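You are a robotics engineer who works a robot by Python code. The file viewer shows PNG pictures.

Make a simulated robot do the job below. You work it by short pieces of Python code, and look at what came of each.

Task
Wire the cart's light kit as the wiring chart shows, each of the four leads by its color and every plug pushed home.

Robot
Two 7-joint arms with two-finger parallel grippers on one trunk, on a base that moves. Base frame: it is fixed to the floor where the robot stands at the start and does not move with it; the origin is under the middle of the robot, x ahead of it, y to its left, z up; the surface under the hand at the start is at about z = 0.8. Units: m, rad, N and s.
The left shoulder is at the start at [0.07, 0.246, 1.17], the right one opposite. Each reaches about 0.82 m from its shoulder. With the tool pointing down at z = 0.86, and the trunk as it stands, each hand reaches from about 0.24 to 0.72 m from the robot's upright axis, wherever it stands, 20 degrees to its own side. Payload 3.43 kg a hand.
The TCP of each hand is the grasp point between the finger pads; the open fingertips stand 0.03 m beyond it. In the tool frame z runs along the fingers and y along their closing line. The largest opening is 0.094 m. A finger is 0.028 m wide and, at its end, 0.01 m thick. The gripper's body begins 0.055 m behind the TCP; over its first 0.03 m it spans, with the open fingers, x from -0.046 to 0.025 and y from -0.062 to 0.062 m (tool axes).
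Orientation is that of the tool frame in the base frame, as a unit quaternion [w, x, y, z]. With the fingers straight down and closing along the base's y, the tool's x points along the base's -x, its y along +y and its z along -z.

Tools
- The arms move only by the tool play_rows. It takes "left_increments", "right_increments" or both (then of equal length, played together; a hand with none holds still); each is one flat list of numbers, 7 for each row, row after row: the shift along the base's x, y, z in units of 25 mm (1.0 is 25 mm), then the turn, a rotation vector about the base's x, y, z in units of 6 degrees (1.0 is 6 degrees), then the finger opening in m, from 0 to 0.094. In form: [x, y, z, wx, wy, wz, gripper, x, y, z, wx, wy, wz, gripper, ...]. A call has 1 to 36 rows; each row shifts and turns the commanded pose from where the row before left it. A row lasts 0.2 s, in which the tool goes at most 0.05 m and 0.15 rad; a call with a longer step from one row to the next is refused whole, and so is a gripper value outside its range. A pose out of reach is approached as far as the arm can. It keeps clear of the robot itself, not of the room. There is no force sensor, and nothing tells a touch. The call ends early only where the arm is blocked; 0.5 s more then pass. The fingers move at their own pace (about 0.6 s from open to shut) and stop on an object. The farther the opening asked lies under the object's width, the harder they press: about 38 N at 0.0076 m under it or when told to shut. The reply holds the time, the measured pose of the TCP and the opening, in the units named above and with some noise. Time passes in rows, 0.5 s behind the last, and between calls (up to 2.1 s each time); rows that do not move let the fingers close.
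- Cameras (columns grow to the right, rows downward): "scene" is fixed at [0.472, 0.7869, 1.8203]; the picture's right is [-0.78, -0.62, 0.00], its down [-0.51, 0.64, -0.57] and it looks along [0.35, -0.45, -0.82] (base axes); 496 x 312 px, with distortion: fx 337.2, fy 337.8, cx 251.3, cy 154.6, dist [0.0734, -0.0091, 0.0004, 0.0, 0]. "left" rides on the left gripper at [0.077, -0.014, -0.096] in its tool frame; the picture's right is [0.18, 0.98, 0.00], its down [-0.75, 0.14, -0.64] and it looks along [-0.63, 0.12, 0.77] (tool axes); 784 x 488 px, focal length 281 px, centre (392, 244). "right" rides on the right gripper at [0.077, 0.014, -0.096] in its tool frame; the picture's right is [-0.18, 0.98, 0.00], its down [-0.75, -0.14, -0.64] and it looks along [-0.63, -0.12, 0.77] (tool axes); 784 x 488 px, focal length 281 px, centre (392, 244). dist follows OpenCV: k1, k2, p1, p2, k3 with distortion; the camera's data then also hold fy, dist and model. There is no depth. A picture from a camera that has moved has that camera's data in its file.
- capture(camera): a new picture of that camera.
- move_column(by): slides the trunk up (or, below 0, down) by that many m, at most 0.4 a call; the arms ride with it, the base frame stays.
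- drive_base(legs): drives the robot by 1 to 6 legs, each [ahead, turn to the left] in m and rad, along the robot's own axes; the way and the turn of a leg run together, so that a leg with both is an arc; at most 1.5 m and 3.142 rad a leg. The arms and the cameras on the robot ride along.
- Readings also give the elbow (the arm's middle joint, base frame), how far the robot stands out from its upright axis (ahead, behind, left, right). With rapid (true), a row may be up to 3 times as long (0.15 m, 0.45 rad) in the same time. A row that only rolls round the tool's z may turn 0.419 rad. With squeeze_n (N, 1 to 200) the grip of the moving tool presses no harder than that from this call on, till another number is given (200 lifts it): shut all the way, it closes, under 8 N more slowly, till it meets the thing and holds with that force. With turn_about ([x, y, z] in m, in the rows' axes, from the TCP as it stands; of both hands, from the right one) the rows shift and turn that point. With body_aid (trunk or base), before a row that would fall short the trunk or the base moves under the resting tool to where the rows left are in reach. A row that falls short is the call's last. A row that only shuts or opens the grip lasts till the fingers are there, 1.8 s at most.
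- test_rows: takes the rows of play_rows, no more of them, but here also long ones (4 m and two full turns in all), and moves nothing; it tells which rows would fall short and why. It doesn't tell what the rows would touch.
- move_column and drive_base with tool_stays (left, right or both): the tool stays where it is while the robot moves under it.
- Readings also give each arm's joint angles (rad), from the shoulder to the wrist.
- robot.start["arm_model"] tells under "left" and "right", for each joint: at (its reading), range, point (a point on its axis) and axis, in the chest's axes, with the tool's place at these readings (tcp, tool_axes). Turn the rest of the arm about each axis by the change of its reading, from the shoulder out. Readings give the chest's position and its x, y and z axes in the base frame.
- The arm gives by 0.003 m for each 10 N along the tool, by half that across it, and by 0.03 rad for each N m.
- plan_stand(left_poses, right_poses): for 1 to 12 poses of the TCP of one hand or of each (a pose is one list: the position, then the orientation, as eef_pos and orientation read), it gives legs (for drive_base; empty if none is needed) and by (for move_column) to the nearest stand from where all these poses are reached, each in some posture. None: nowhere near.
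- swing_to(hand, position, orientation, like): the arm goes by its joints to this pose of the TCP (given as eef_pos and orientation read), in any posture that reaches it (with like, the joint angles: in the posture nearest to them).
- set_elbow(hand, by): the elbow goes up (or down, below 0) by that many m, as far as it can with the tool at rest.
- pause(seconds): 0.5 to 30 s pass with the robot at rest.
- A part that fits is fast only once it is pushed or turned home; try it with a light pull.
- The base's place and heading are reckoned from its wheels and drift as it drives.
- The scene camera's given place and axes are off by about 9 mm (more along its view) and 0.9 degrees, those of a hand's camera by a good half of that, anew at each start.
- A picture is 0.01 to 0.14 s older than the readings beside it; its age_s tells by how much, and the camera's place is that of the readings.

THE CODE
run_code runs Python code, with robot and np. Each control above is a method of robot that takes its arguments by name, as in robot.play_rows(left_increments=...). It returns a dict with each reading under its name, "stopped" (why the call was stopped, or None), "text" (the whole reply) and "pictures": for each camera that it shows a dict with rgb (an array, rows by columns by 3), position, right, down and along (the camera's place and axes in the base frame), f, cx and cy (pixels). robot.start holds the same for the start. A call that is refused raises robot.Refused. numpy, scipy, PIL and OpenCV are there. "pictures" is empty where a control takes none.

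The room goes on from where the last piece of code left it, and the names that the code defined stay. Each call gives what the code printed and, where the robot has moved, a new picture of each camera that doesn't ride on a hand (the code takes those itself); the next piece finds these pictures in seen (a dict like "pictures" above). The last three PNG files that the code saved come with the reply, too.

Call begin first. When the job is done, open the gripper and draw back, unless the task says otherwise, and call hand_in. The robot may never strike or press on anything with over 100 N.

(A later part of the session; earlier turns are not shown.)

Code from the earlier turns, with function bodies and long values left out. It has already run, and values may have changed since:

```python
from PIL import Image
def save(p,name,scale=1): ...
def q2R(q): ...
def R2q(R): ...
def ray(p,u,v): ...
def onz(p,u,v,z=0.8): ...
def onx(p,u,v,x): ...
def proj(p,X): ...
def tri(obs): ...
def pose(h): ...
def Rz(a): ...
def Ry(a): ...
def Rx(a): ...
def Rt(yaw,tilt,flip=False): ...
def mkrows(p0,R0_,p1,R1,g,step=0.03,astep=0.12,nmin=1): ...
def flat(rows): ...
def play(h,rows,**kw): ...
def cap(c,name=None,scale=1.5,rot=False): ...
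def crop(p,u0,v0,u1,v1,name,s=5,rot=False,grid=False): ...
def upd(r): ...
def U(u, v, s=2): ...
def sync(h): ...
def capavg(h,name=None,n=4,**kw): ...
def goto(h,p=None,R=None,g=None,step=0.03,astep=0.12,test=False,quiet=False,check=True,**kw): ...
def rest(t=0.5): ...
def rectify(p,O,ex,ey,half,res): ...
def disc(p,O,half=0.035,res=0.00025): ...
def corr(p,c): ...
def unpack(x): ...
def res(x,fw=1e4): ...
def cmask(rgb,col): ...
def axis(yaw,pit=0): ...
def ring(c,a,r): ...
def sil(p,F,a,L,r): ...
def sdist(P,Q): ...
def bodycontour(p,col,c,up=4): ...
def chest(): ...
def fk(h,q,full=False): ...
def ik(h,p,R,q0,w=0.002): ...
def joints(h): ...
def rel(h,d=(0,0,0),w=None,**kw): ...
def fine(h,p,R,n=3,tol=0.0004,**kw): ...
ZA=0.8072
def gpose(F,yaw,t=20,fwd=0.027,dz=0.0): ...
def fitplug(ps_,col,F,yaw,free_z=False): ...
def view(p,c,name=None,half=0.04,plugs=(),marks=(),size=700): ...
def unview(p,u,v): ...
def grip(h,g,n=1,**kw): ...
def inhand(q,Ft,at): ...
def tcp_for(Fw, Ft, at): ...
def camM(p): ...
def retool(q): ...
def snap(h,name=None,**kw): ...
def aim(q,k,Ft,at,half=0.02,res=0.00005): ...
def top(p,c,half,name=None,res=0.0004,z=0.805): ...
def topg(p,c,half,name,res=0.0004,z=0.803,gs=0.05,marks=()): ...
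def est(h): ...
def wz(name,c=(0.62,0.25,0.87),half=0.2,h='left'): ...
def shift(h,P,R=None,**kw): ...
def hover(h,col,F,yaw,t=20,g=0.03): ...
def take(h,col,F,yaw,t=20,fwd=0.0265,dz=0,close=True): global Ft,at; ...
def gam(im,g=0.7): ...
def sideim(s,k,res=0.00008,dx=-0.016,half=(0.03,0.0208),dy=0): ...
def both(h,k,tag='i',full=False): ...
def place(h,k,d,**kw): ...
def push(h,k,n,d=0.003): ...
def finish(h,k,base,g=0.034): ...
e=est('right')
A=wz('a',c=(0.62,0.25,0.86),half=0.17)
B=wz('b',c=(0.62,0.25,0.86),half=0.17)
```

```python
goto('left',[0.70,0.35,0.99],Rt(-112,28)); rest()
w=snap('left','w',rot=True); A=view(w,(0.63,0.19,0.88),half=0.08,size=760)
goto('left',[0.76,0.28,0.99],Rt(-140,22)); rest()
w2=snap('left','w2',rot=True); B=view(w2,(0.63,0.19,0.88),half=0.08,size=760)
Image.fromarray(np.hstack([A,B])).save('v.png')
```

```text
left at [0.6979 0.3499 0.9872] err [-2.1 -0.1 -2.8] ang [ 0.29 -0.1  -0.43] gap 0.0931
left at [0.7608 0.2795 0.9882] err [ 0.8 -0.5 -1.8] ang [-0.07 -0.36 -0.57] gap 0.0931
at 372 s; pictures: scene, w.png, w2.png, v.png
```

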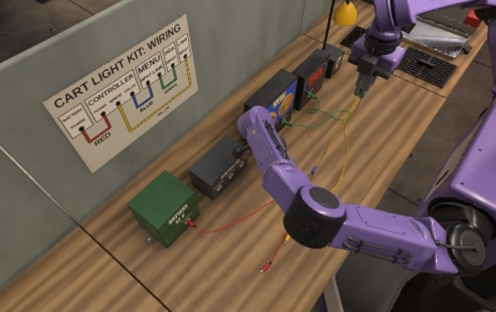

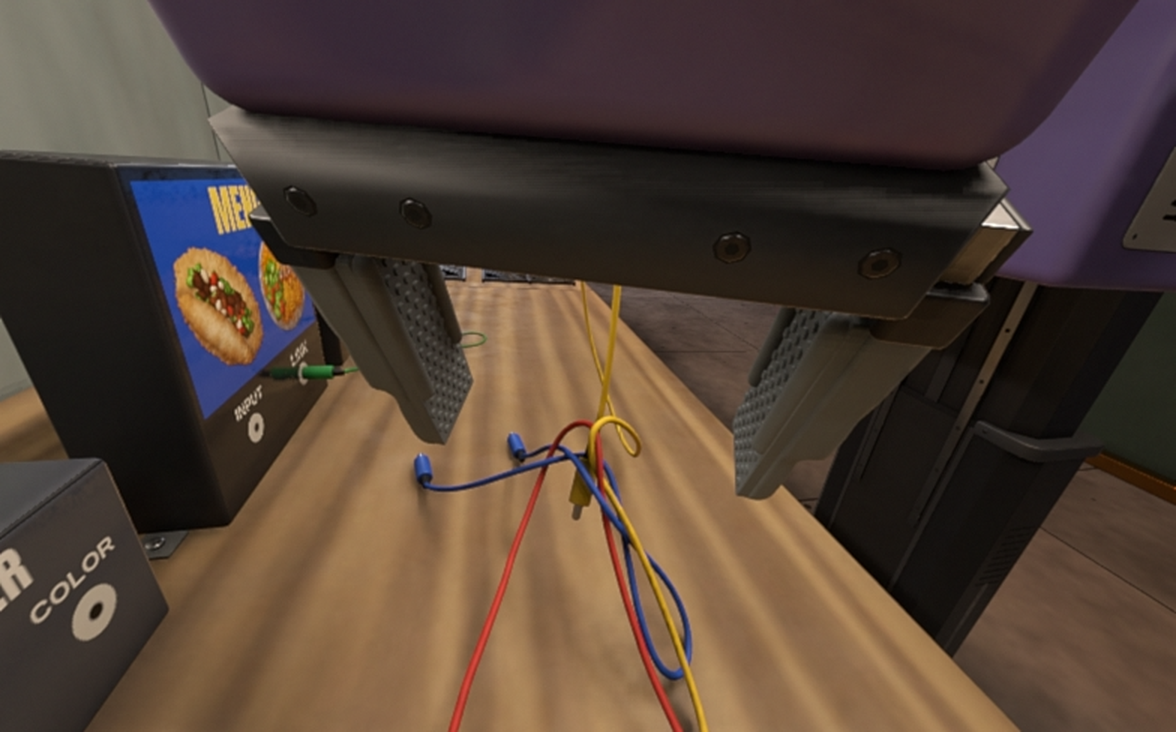

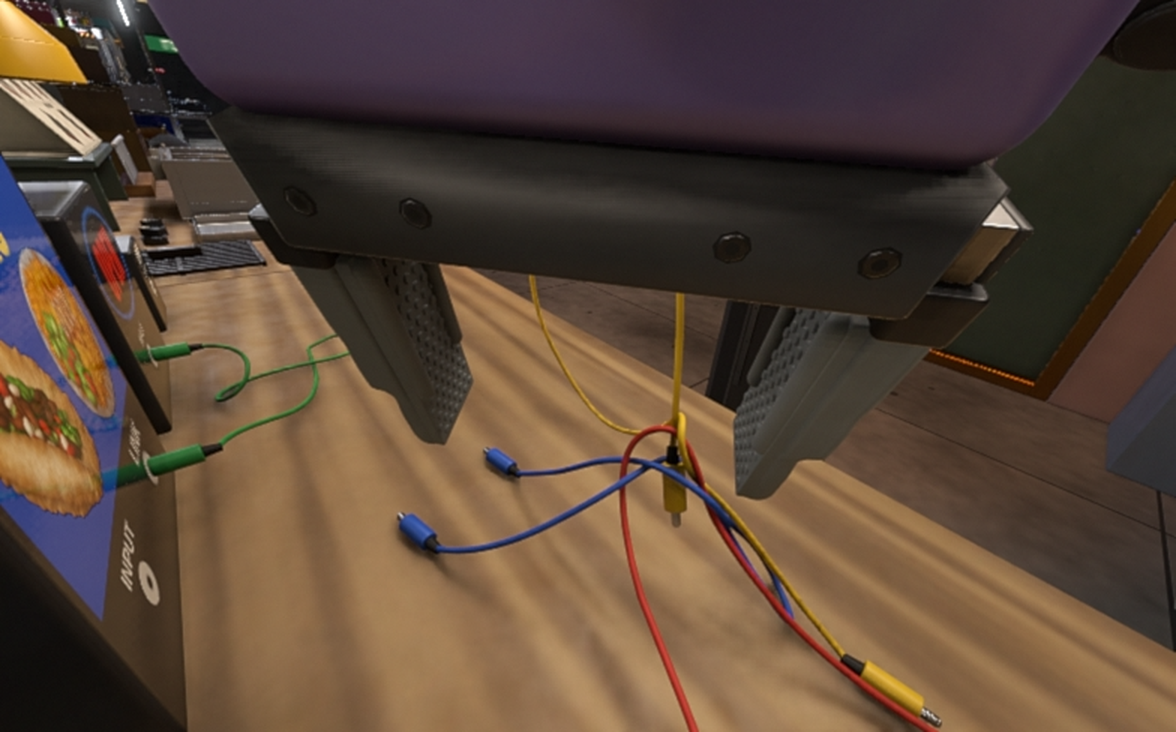

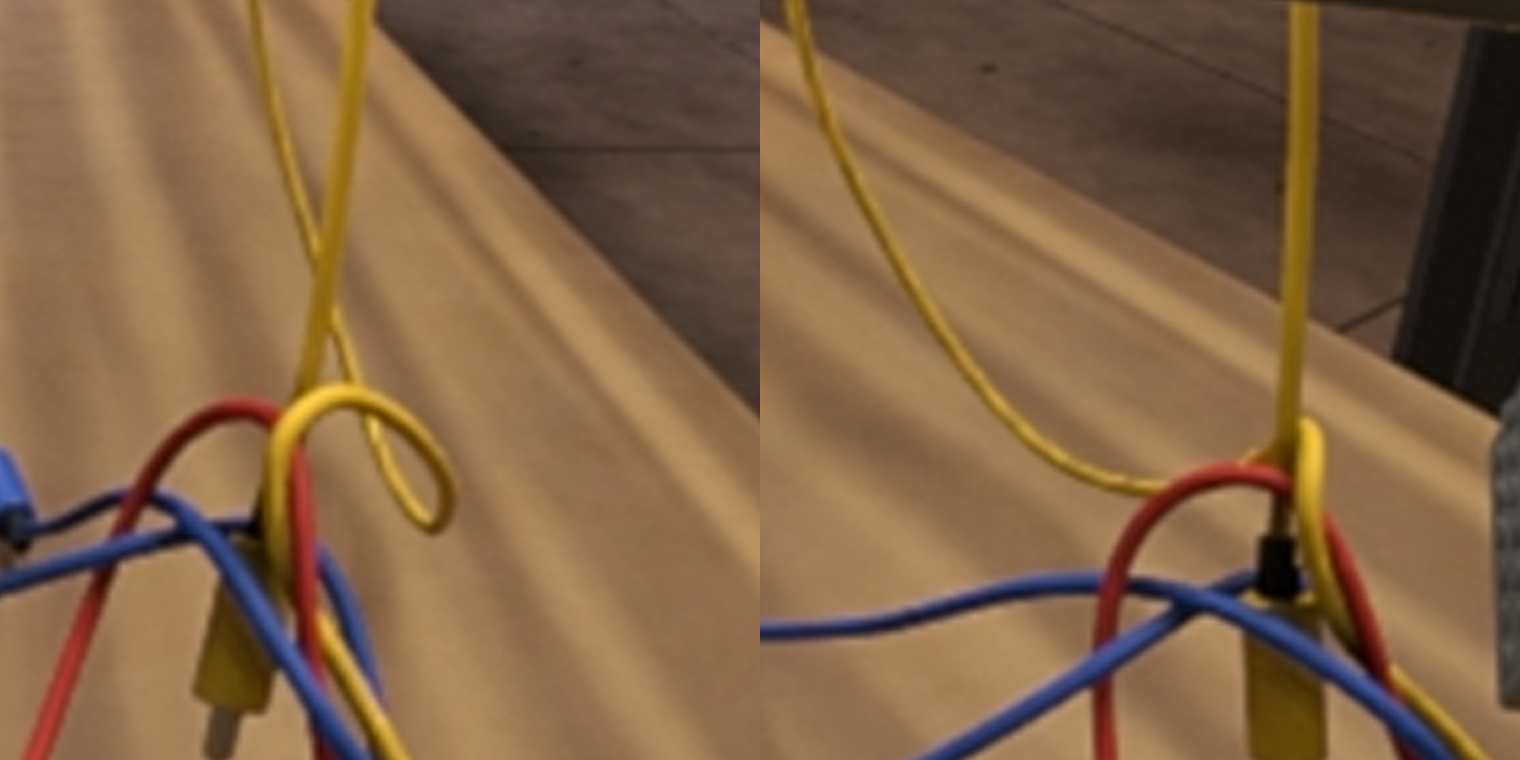

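```python
goto('left',[0.72,0.50,0.99],Rt(-110,33))
goto('right',[0.605,0.26,1.275],step=0.012); rest(1); A=wz('a',c=(0.61,0.27,0.86),half=0.14)
rel('right',[0,0,0.03],step=0.03); rest(1); B=wz('a',c=(0.61,0.27,0.86),half=0.14)
Image.fromarray(np.hstack([A,B])).save('v.png')
```

```text
left at [0.7222 0.4997 0.9891] err [ 2.2 -0.3 -0.9] ang [ 0.06 -0.28 -0.4 ] gap 0.0931
right at [0.6055 0.2583 1.2807] err [ 0.5 -1.7  5.7] ang [-0.24 -0.08  0.16] gap 0.0034
Traceback (most recent call last):
  File "code71", line 4, in <module>
    rel('right',[0,0,0.03],step=0.03); rest(1); B=wz('a',c=(0.61,0.27,0.86),half=0.14)
    ~~~^^^^^^^^^^^^^^^^^^^^^^^^^^^^^^
  File "code24", line 3, in rel
    p0,Ra=CMD[h]; return goto(h,p0+np.array(d,float),Ra if w is None else w@Ra,**kw)
                         ~~~~^^^^^^^^^^^^^^^^^^^^^^^^^^^^^^^^^^^^^^^^^^^^^^^^^^^^^^^
  File "code14", line 11, in goto
    if not ok: raise RuntimeError(t['text'])
               ^^^^^^^^^^^^^^^^^^^^^^^^^^^^^
RuntimeError: right hand would fall short: row 2 (row 2: the arm would meet the robot's body; short by 0.015 m and 0.0 rad; the last pose is in reach with the trunk moved by 0.05 m; with body_aid the robot looks for a place from which the rows are in reach)
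at 379 s; pictures: scene
```

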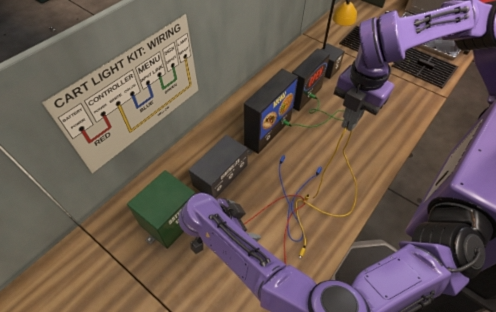

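```python
B=wz('a',c=(0.62,0.25,0.85),half=0.12)
Image.fromarray(np.hstack([A,B])).save('v.png'); sc=cap('scene','sc',scale=3)
```

```text
at 383 s; pictures: v.png, sc.png
```

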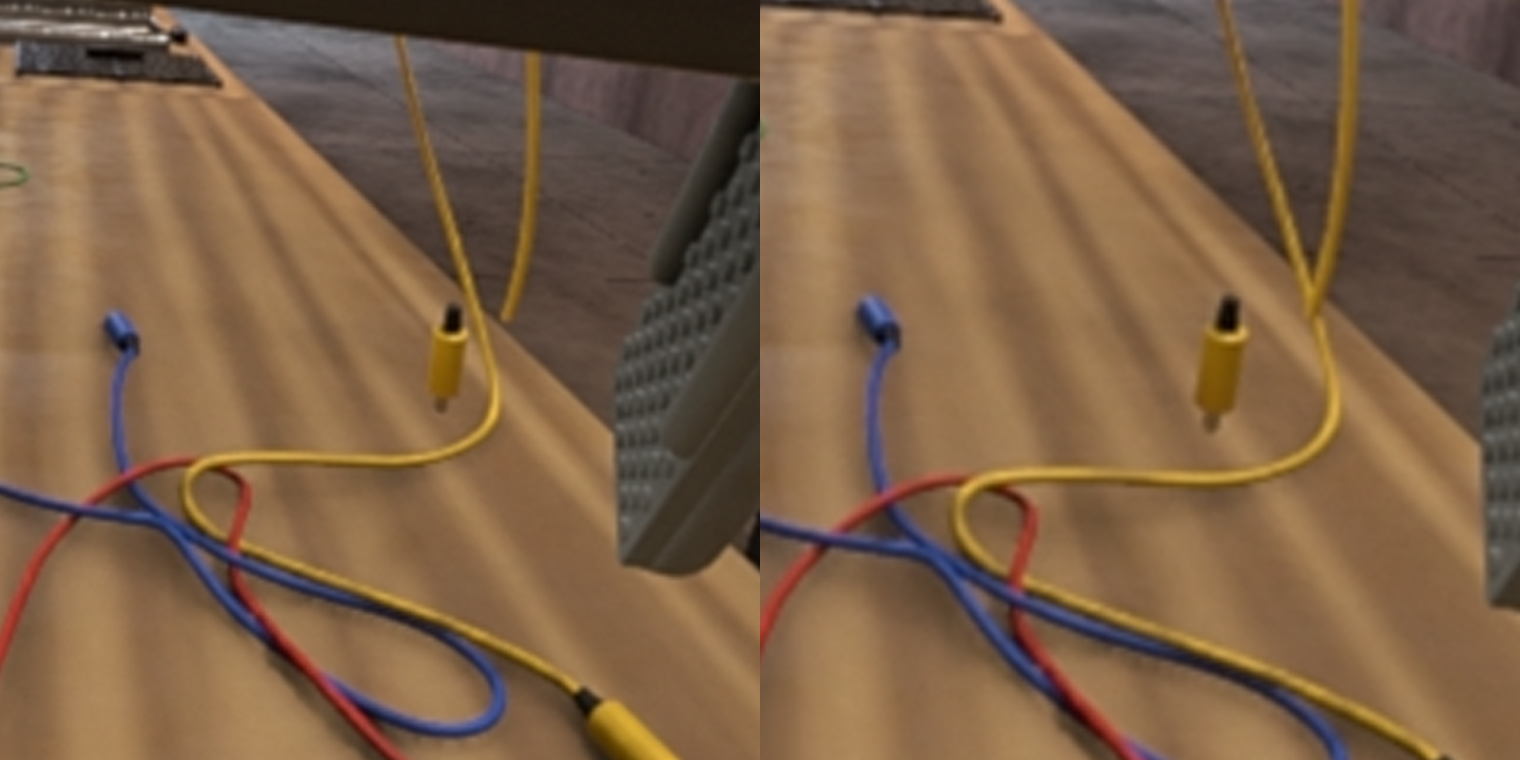

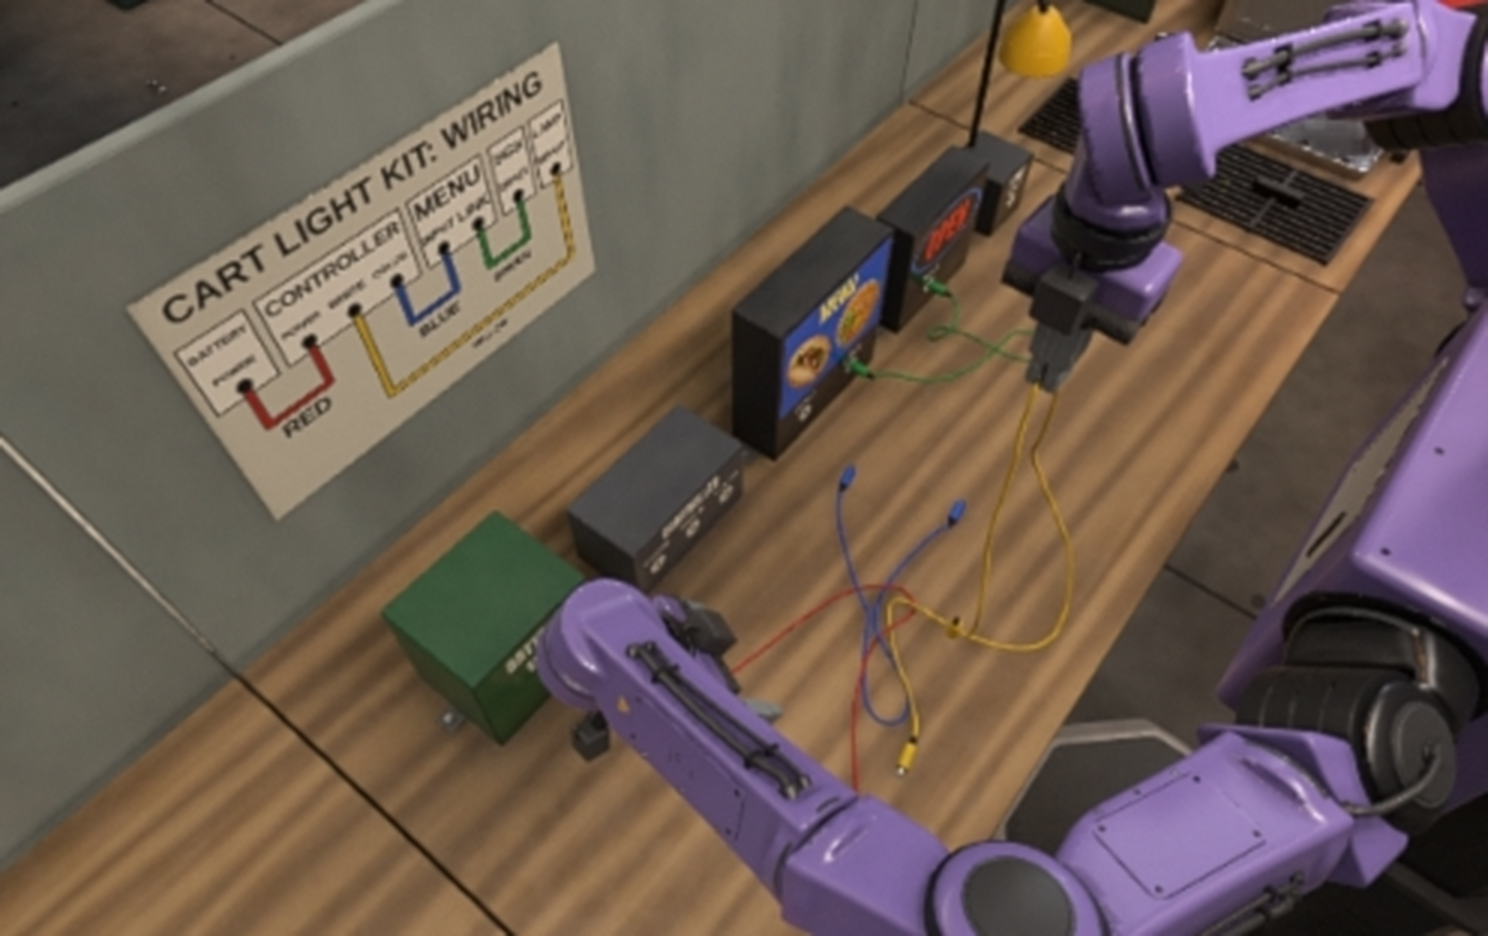

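```python
w=snap('left'); B=view(w,(0.62,0.25,0.85),half=0.12,size=760)
print(tri([(w,*unview(w,1222-760,365)),(sc,955/3,627/3)]))
ims=[]
for i in range(3):
    rest(0.5); ims.append(view(snap('left'),(0.60,0.27,0.87),half=0.06,size=390))
for i in range(3):
    rel('right',[0.005,-0.02,0],step=0.007,quiet=True); rest(0.5); ims.append(view(snap('left'),(0.60,0.27,0.87),half=0.06,size=390))
Image.fromarray(np.vstack([np.hstack(ims[:3]),np.hstack(ims[3:])])).save('v.png')
```

```text
(array([0.6024, 0.2944, 0.8704]), [0.0105, 0.0105])
at 400 s; pictures: scene, v.png
```

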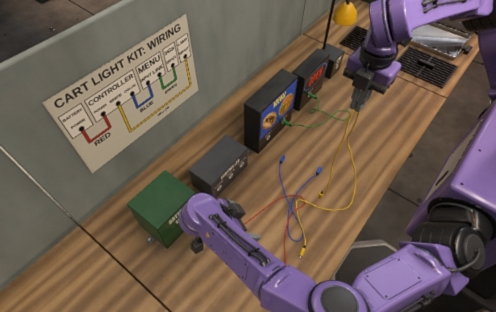

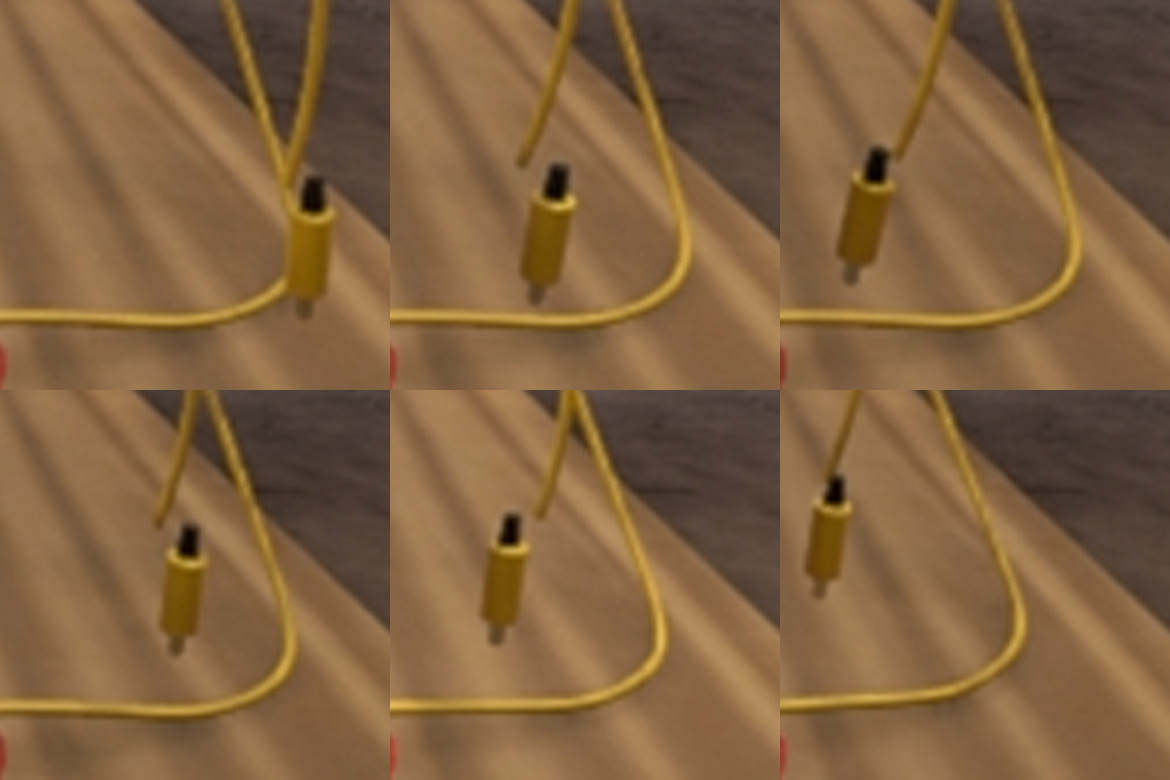

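```python
goto('right',[0.63,-0.21,1.26],step=0.012); rest(1)
goto('right',[0.635,-0.22,1.215],step=0.006); rest(1)
A=wz('a',c=(0.62,-0.1,0.85),half=0.25)
goto('right',[0.63,-0.12,1.15],step=0.008); rest(0.5)
B=wz('a',c=(0.62,-0.1,0.85),half=0.25)
Image.fromarray(np.hstack([A,B])).save('v.png'); sc=cap('scene','sc',scale=3)
```

```text
right at [ 0.6326 -0.2135  1.2679] err [ 2.6 -3.5  7.9] ang [-0.16 -0.    0.16] gap 0.0034
right at [ 0.637  -0.2243  1.2216] err [ 2.  -4.3  6.6] ang [-0.16  0.    0.08] gap 0.0034
right at [ 0.6327 -0.1225  1.157 ] err [ 2.7 -2.5  7. ] ang [-0.16 -0.    0.16] gap 0.0034
at 418 s; pictures: scene, v.png, sc.png
```

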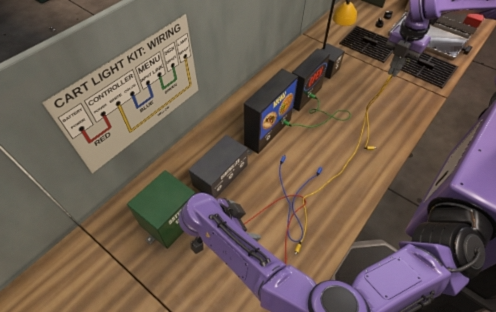

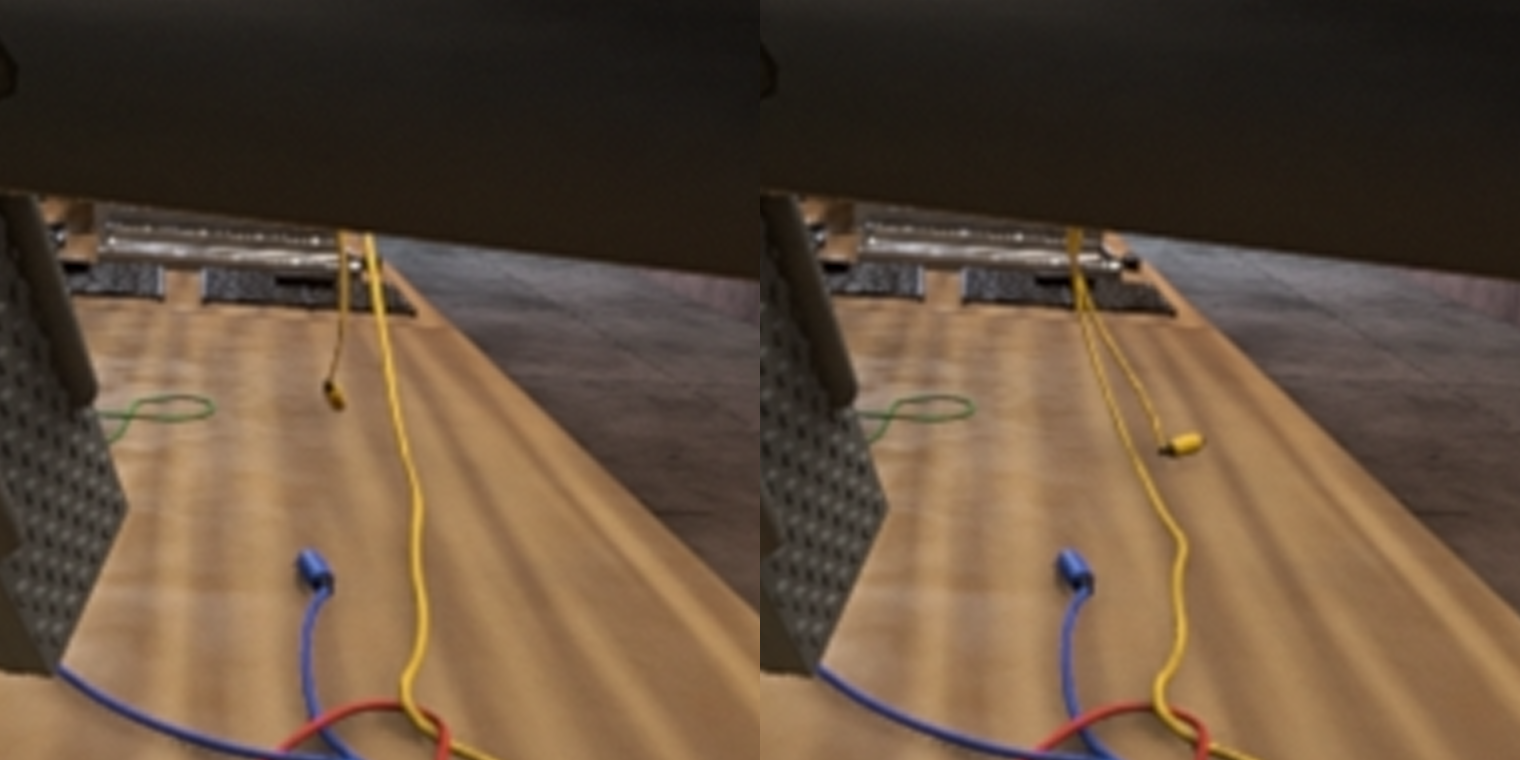

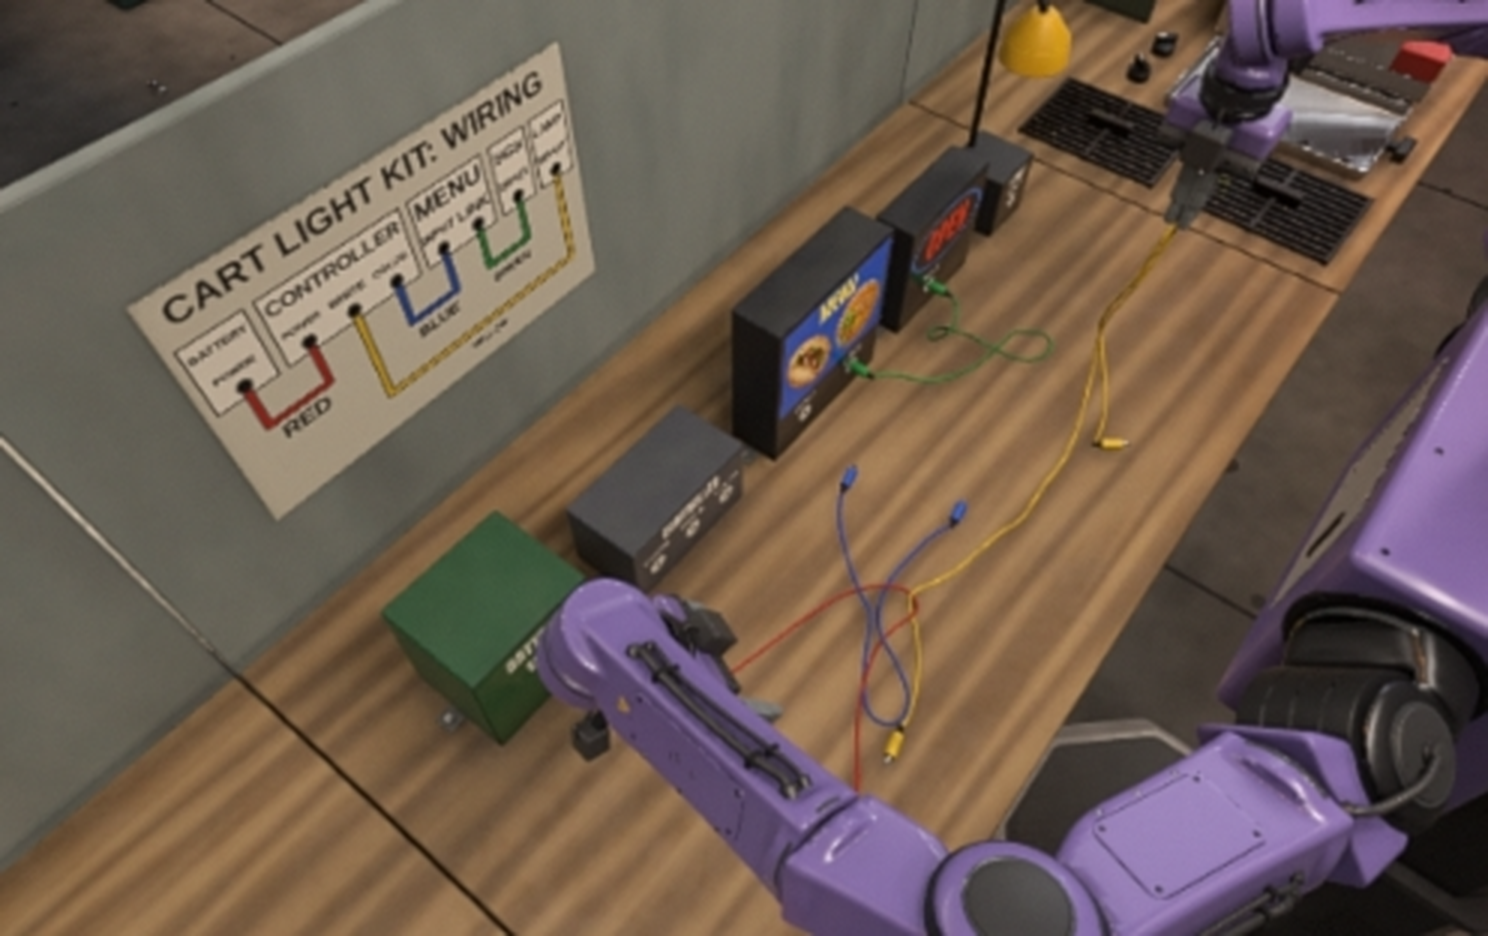

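```python
goto('right',[0.57,-0.31,1.14],step=0.007); rest(0.5)
A=wz('a',c=(0.60,-0.12,0.83),half=0.2)
sc=cap('scene','sc',scale=3); Image.fromarray(A).save('v.png')
```

```text
right at [ 0.5713 -0.3125  1.149 ] err [ 1.3 -2.5  9. ] ang [-0.4   0.41  0.16] gap 0.0034
at 425 s; pictures: scene, sc.png, v.png
```

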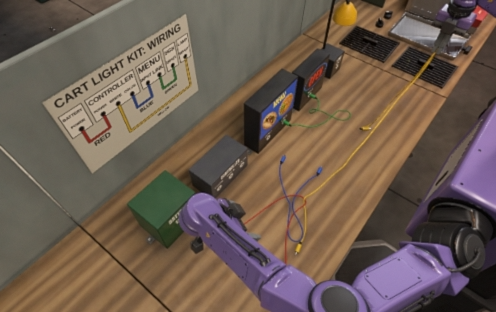

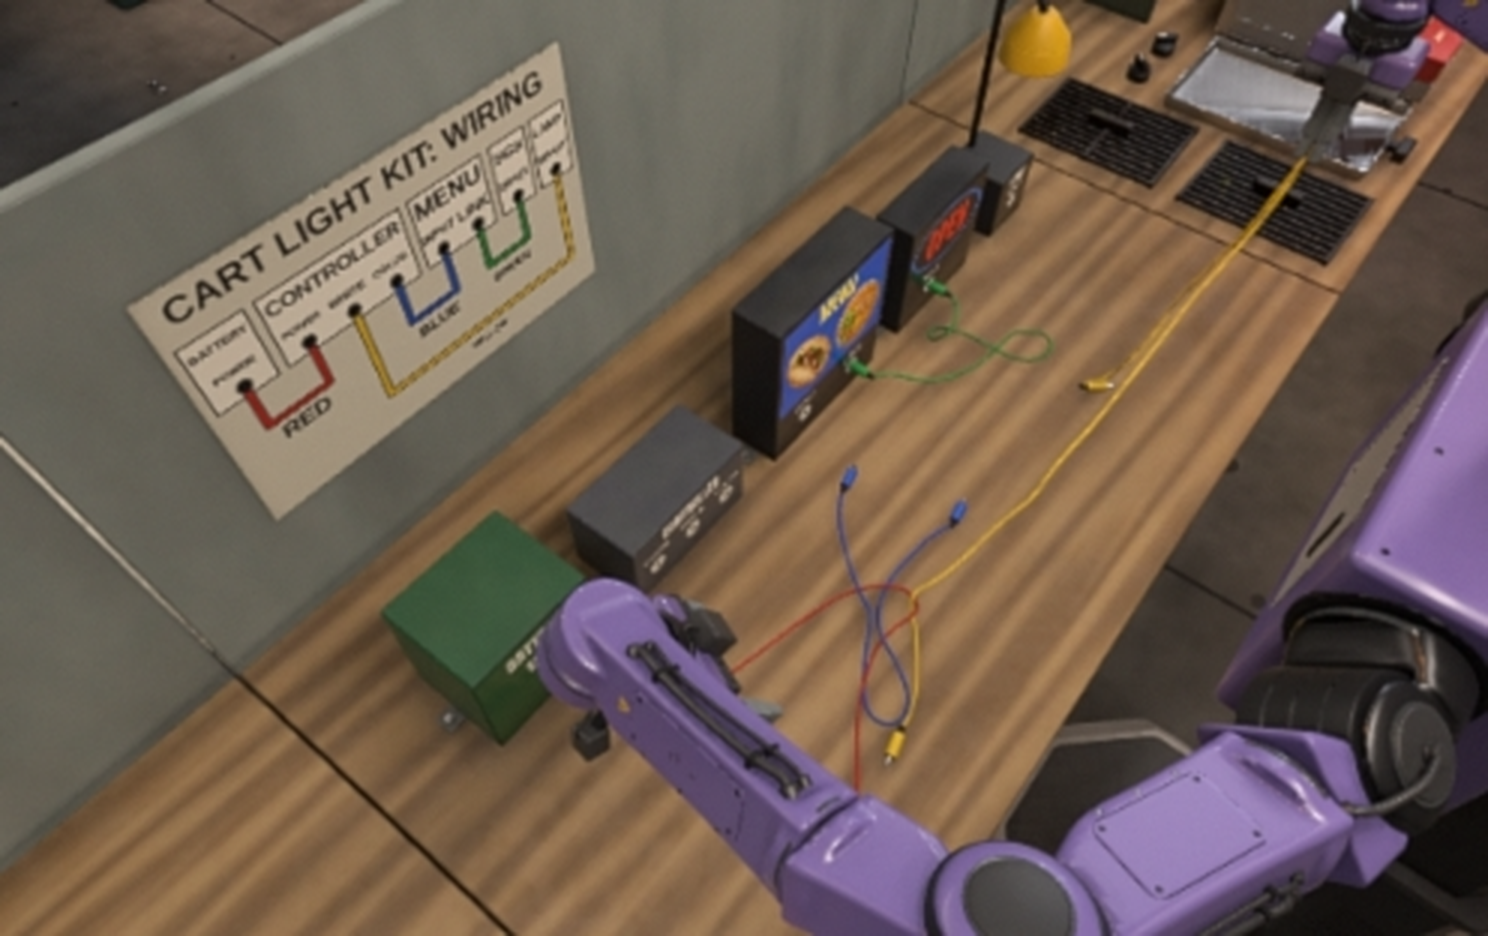

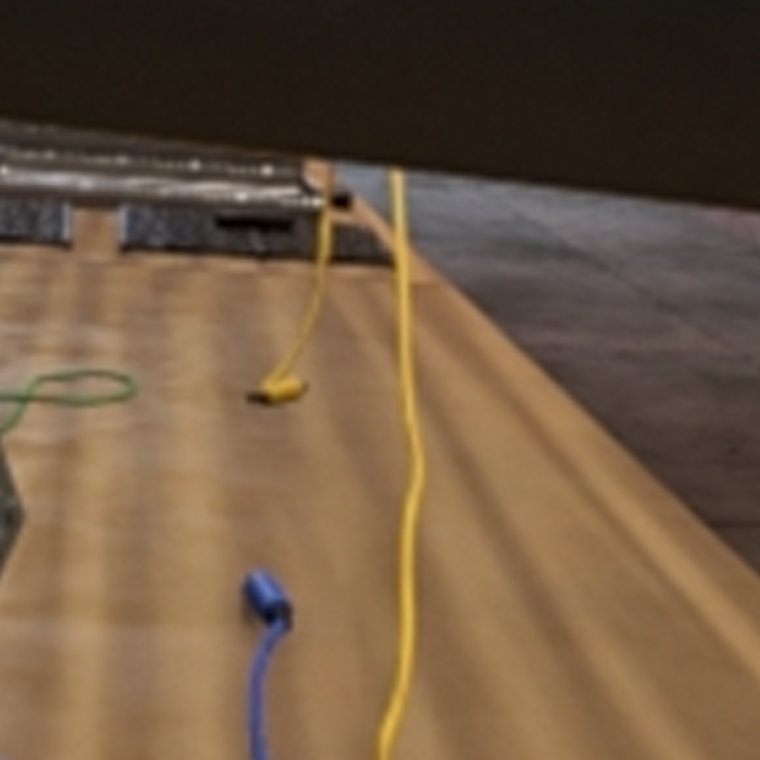

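```python
goto('right',[0.67,-0.15,1.19],step=0.01,quiet=True)
goto('right',[0.69,-0.12,1.222],step=0.006); rest(1.5)
A=wz('a',c=(0.64,-0.12,0.83),half=0.14)
goto('right',[0.60,-0.16,1.205],step=0.006,quiet=True)
goto('right',[0.57,-0.20,1.16],step=0.006); rest(0.5)
B=wz('a',c=(0.64,-0.12,0.83),half=0.14)
sc=cap('scene','sc',scale=3); Image.fromarray(np.hstack([A,B])).save('v.png')
```

```text
right at [ 0.691  -0.1238  1.2314] err [ 1.  -3.8  9.4] ang [-0.32  0.    0.  ] gap 0.0034
right at [ 0.5716 -0.2045  1.1685] err [ 1.6 -4.5  8.5] ang [-0.49  0.16  0.16] gap 0.0034
at 443 s; pictures: scene, sc.png, v.png
```

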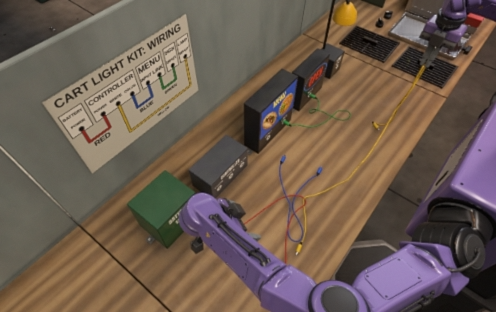

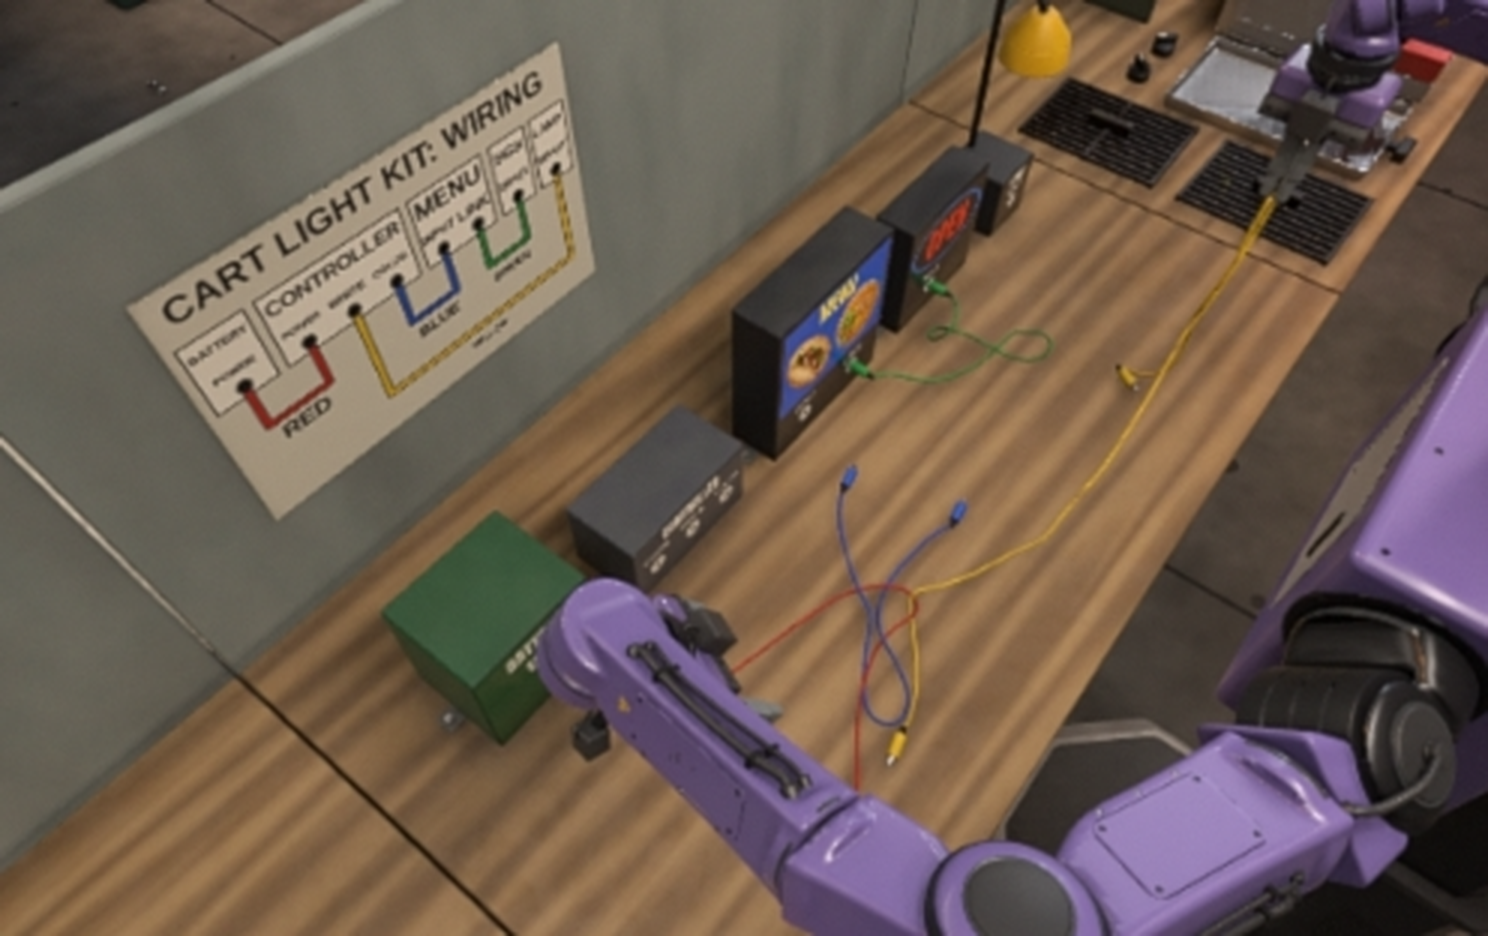

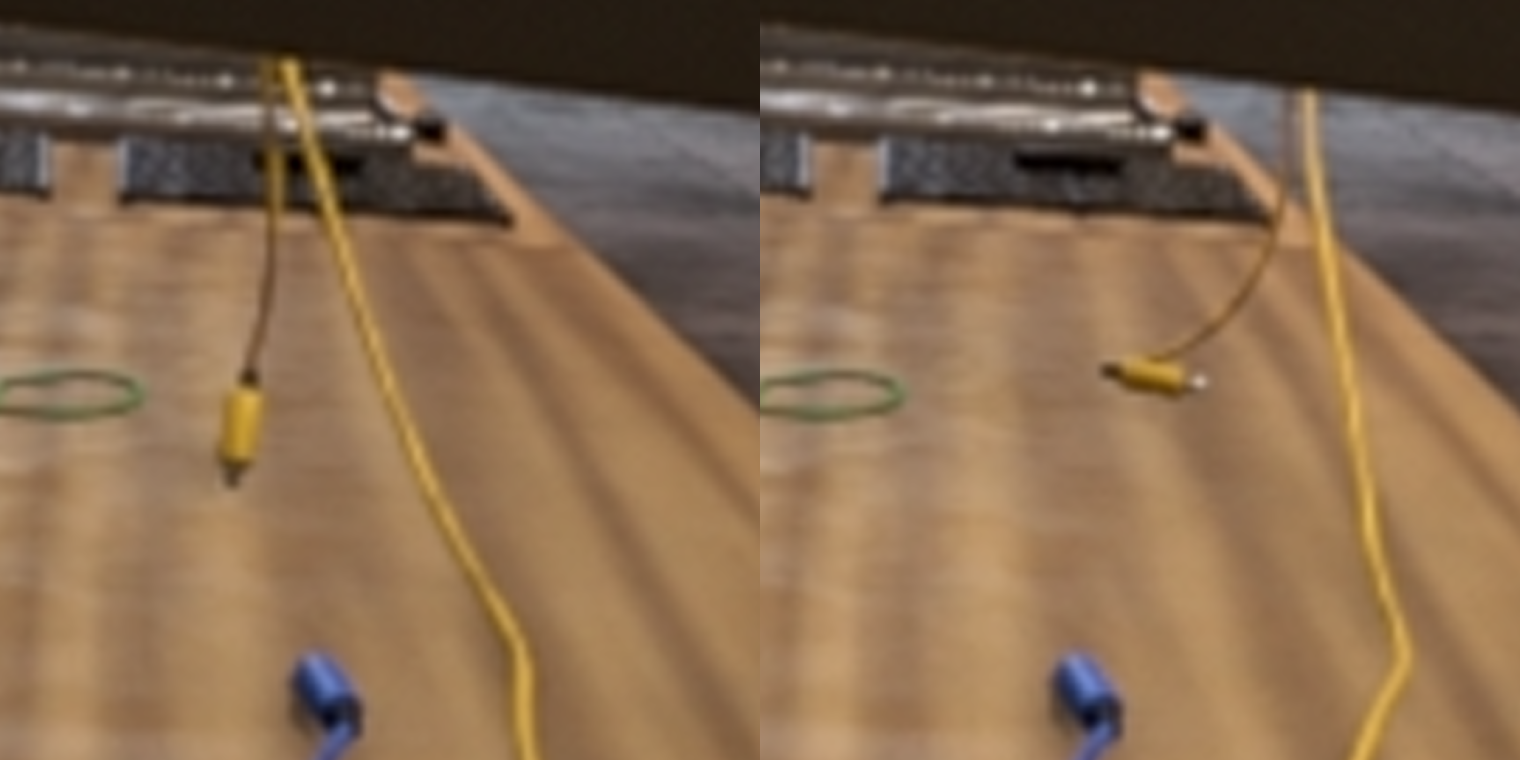

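```python
goto('right',[0.66,-0.29,1.08],step=0.009,quiet=True)
goto('right',[0.60,-0.39,0.93],step=0.009,quiet=True)
goto('right',[0.55,-0.40,0.845],step=0.009)
grip('right',0.03,2,squeeze_n=200)
goto('right',[0.56,-0.40,0.95],step=0.015,quiet=True)
goto('right',[0.63,-0.19,0.96],Rt(130,0),g=0.09); rest()
t5=snap('right','t5',rot=True)
topg(t5,(0.64,-0.20),(0.15,0.10),'top',res=0.0003,z=ZA); print(joints('right'))
```

```text
right at [ 0.549  -0.4039  0.8533] err [-1.  -3.9  8.3] ang [-0.49  0.16  0.16] gap 0.0037
right gap 0.0304 [ 0.549  -0.4039  0.8532]
right at [ 0.6306 -0.1954  0.9678] err [ 0.6 -5.4  7.8] ang [-0.15 -0.06  0.35] gap 0.0898
[ 1.943  1.407  1.131  2.278 -1.025 -1.78  -0.867]
at 460 s; pictures: scene, t5.png, top.png
```

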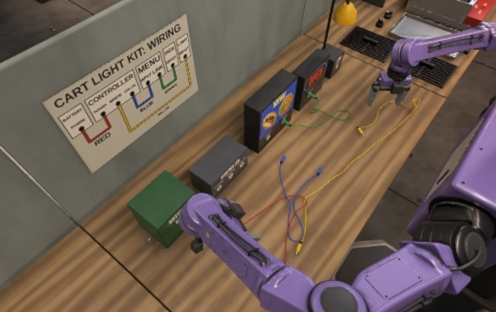

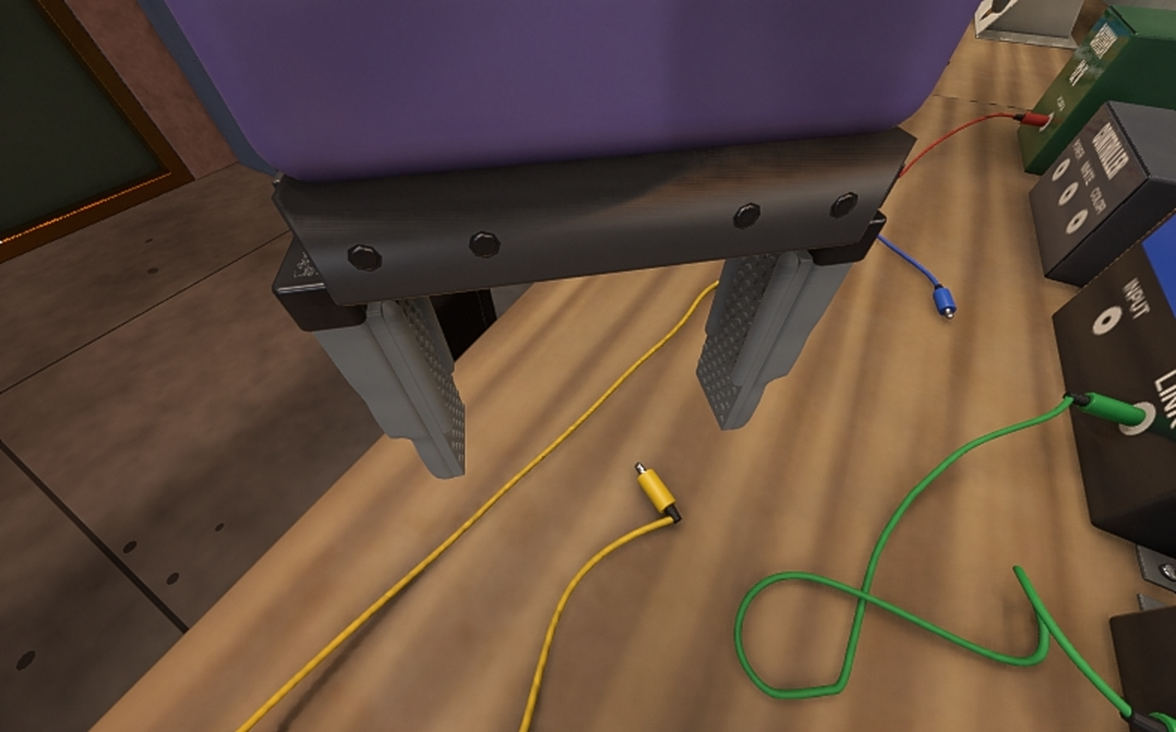

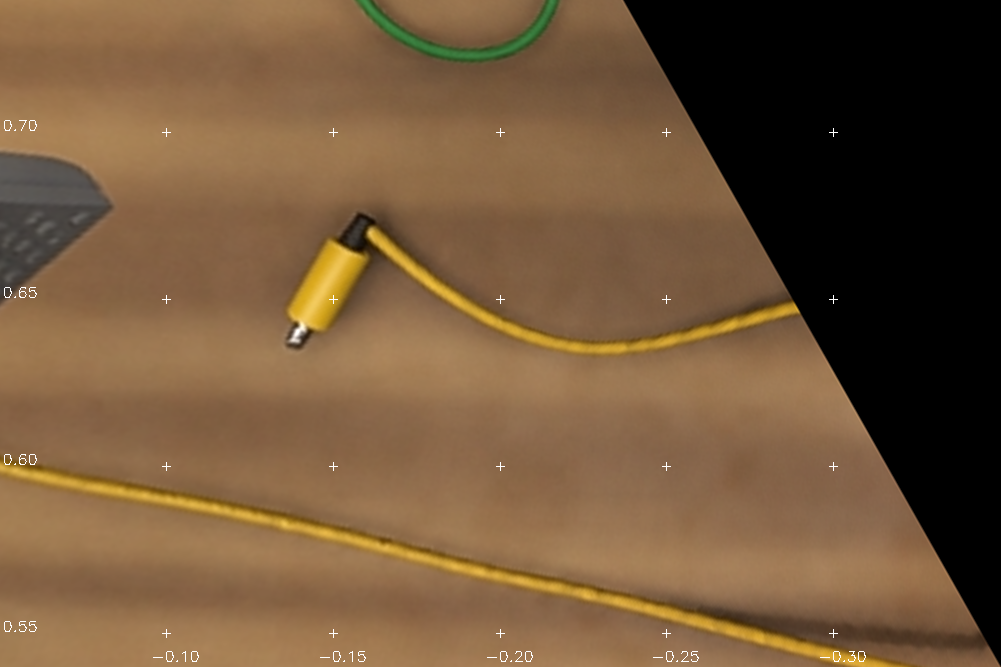

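```python
F,yaw=fitplug([t5],'y',[0.6425,-0.142,ZA],150)
F,yaw=hover('right','y',F,yaw,g=0.026)
```

```text
y F [ 0.6272 -0.172   0.8072] yaw 190.0 r -20.68 rms 2.43
y F [ 0.6903 -0.2187  0.8072] yaw 173.3 r 66.4 rms 9.01
Traceback (most recent call last):
  File "code50", line 10, in hover
    fitplug([b],col,F,yaw); F,yaw=fitplug([a,b],col,F,yaw)
    ~~~~~~~^^^^^^^^^^^^^^^
  File "code24", line 21, in fitplug
    s=least_squares(f,np.r_[F[:2],yaw/1e3,RB,ZA],x_scale=1e-3,loss='soft_l1',diff_step=1e-4)
  File "code24", line 20, in f
    return np.r_[np.concatenate([sdist(sil(p,Fx,axis(x[2]*1e3),LB+2*(x[3]-RB),x[3]),c) for p,c in zip(ps_,cts)]),(x[4]-ZA)*1]
                                 ~~~~~^^^^^^^^^^^^^^^^^^^^^^^^^^^^^^^^^^^^^^^^^^^^^^^^
  File "code18", line 27, in sdist
    eq=ConvexHull(P).equations; return (Q@eq[:,:2].T+eq[:,2]).max(1)
                                        ~^~~~~~~~~~~
ValueError: matmul: Input operand 0 does not have enough dimensions (has 0, gufunc core with signature (n?,k),(k,m?)->(n?,m?) requires 1)
at 465 s; pictures: scene, h1.png, h2.png
```

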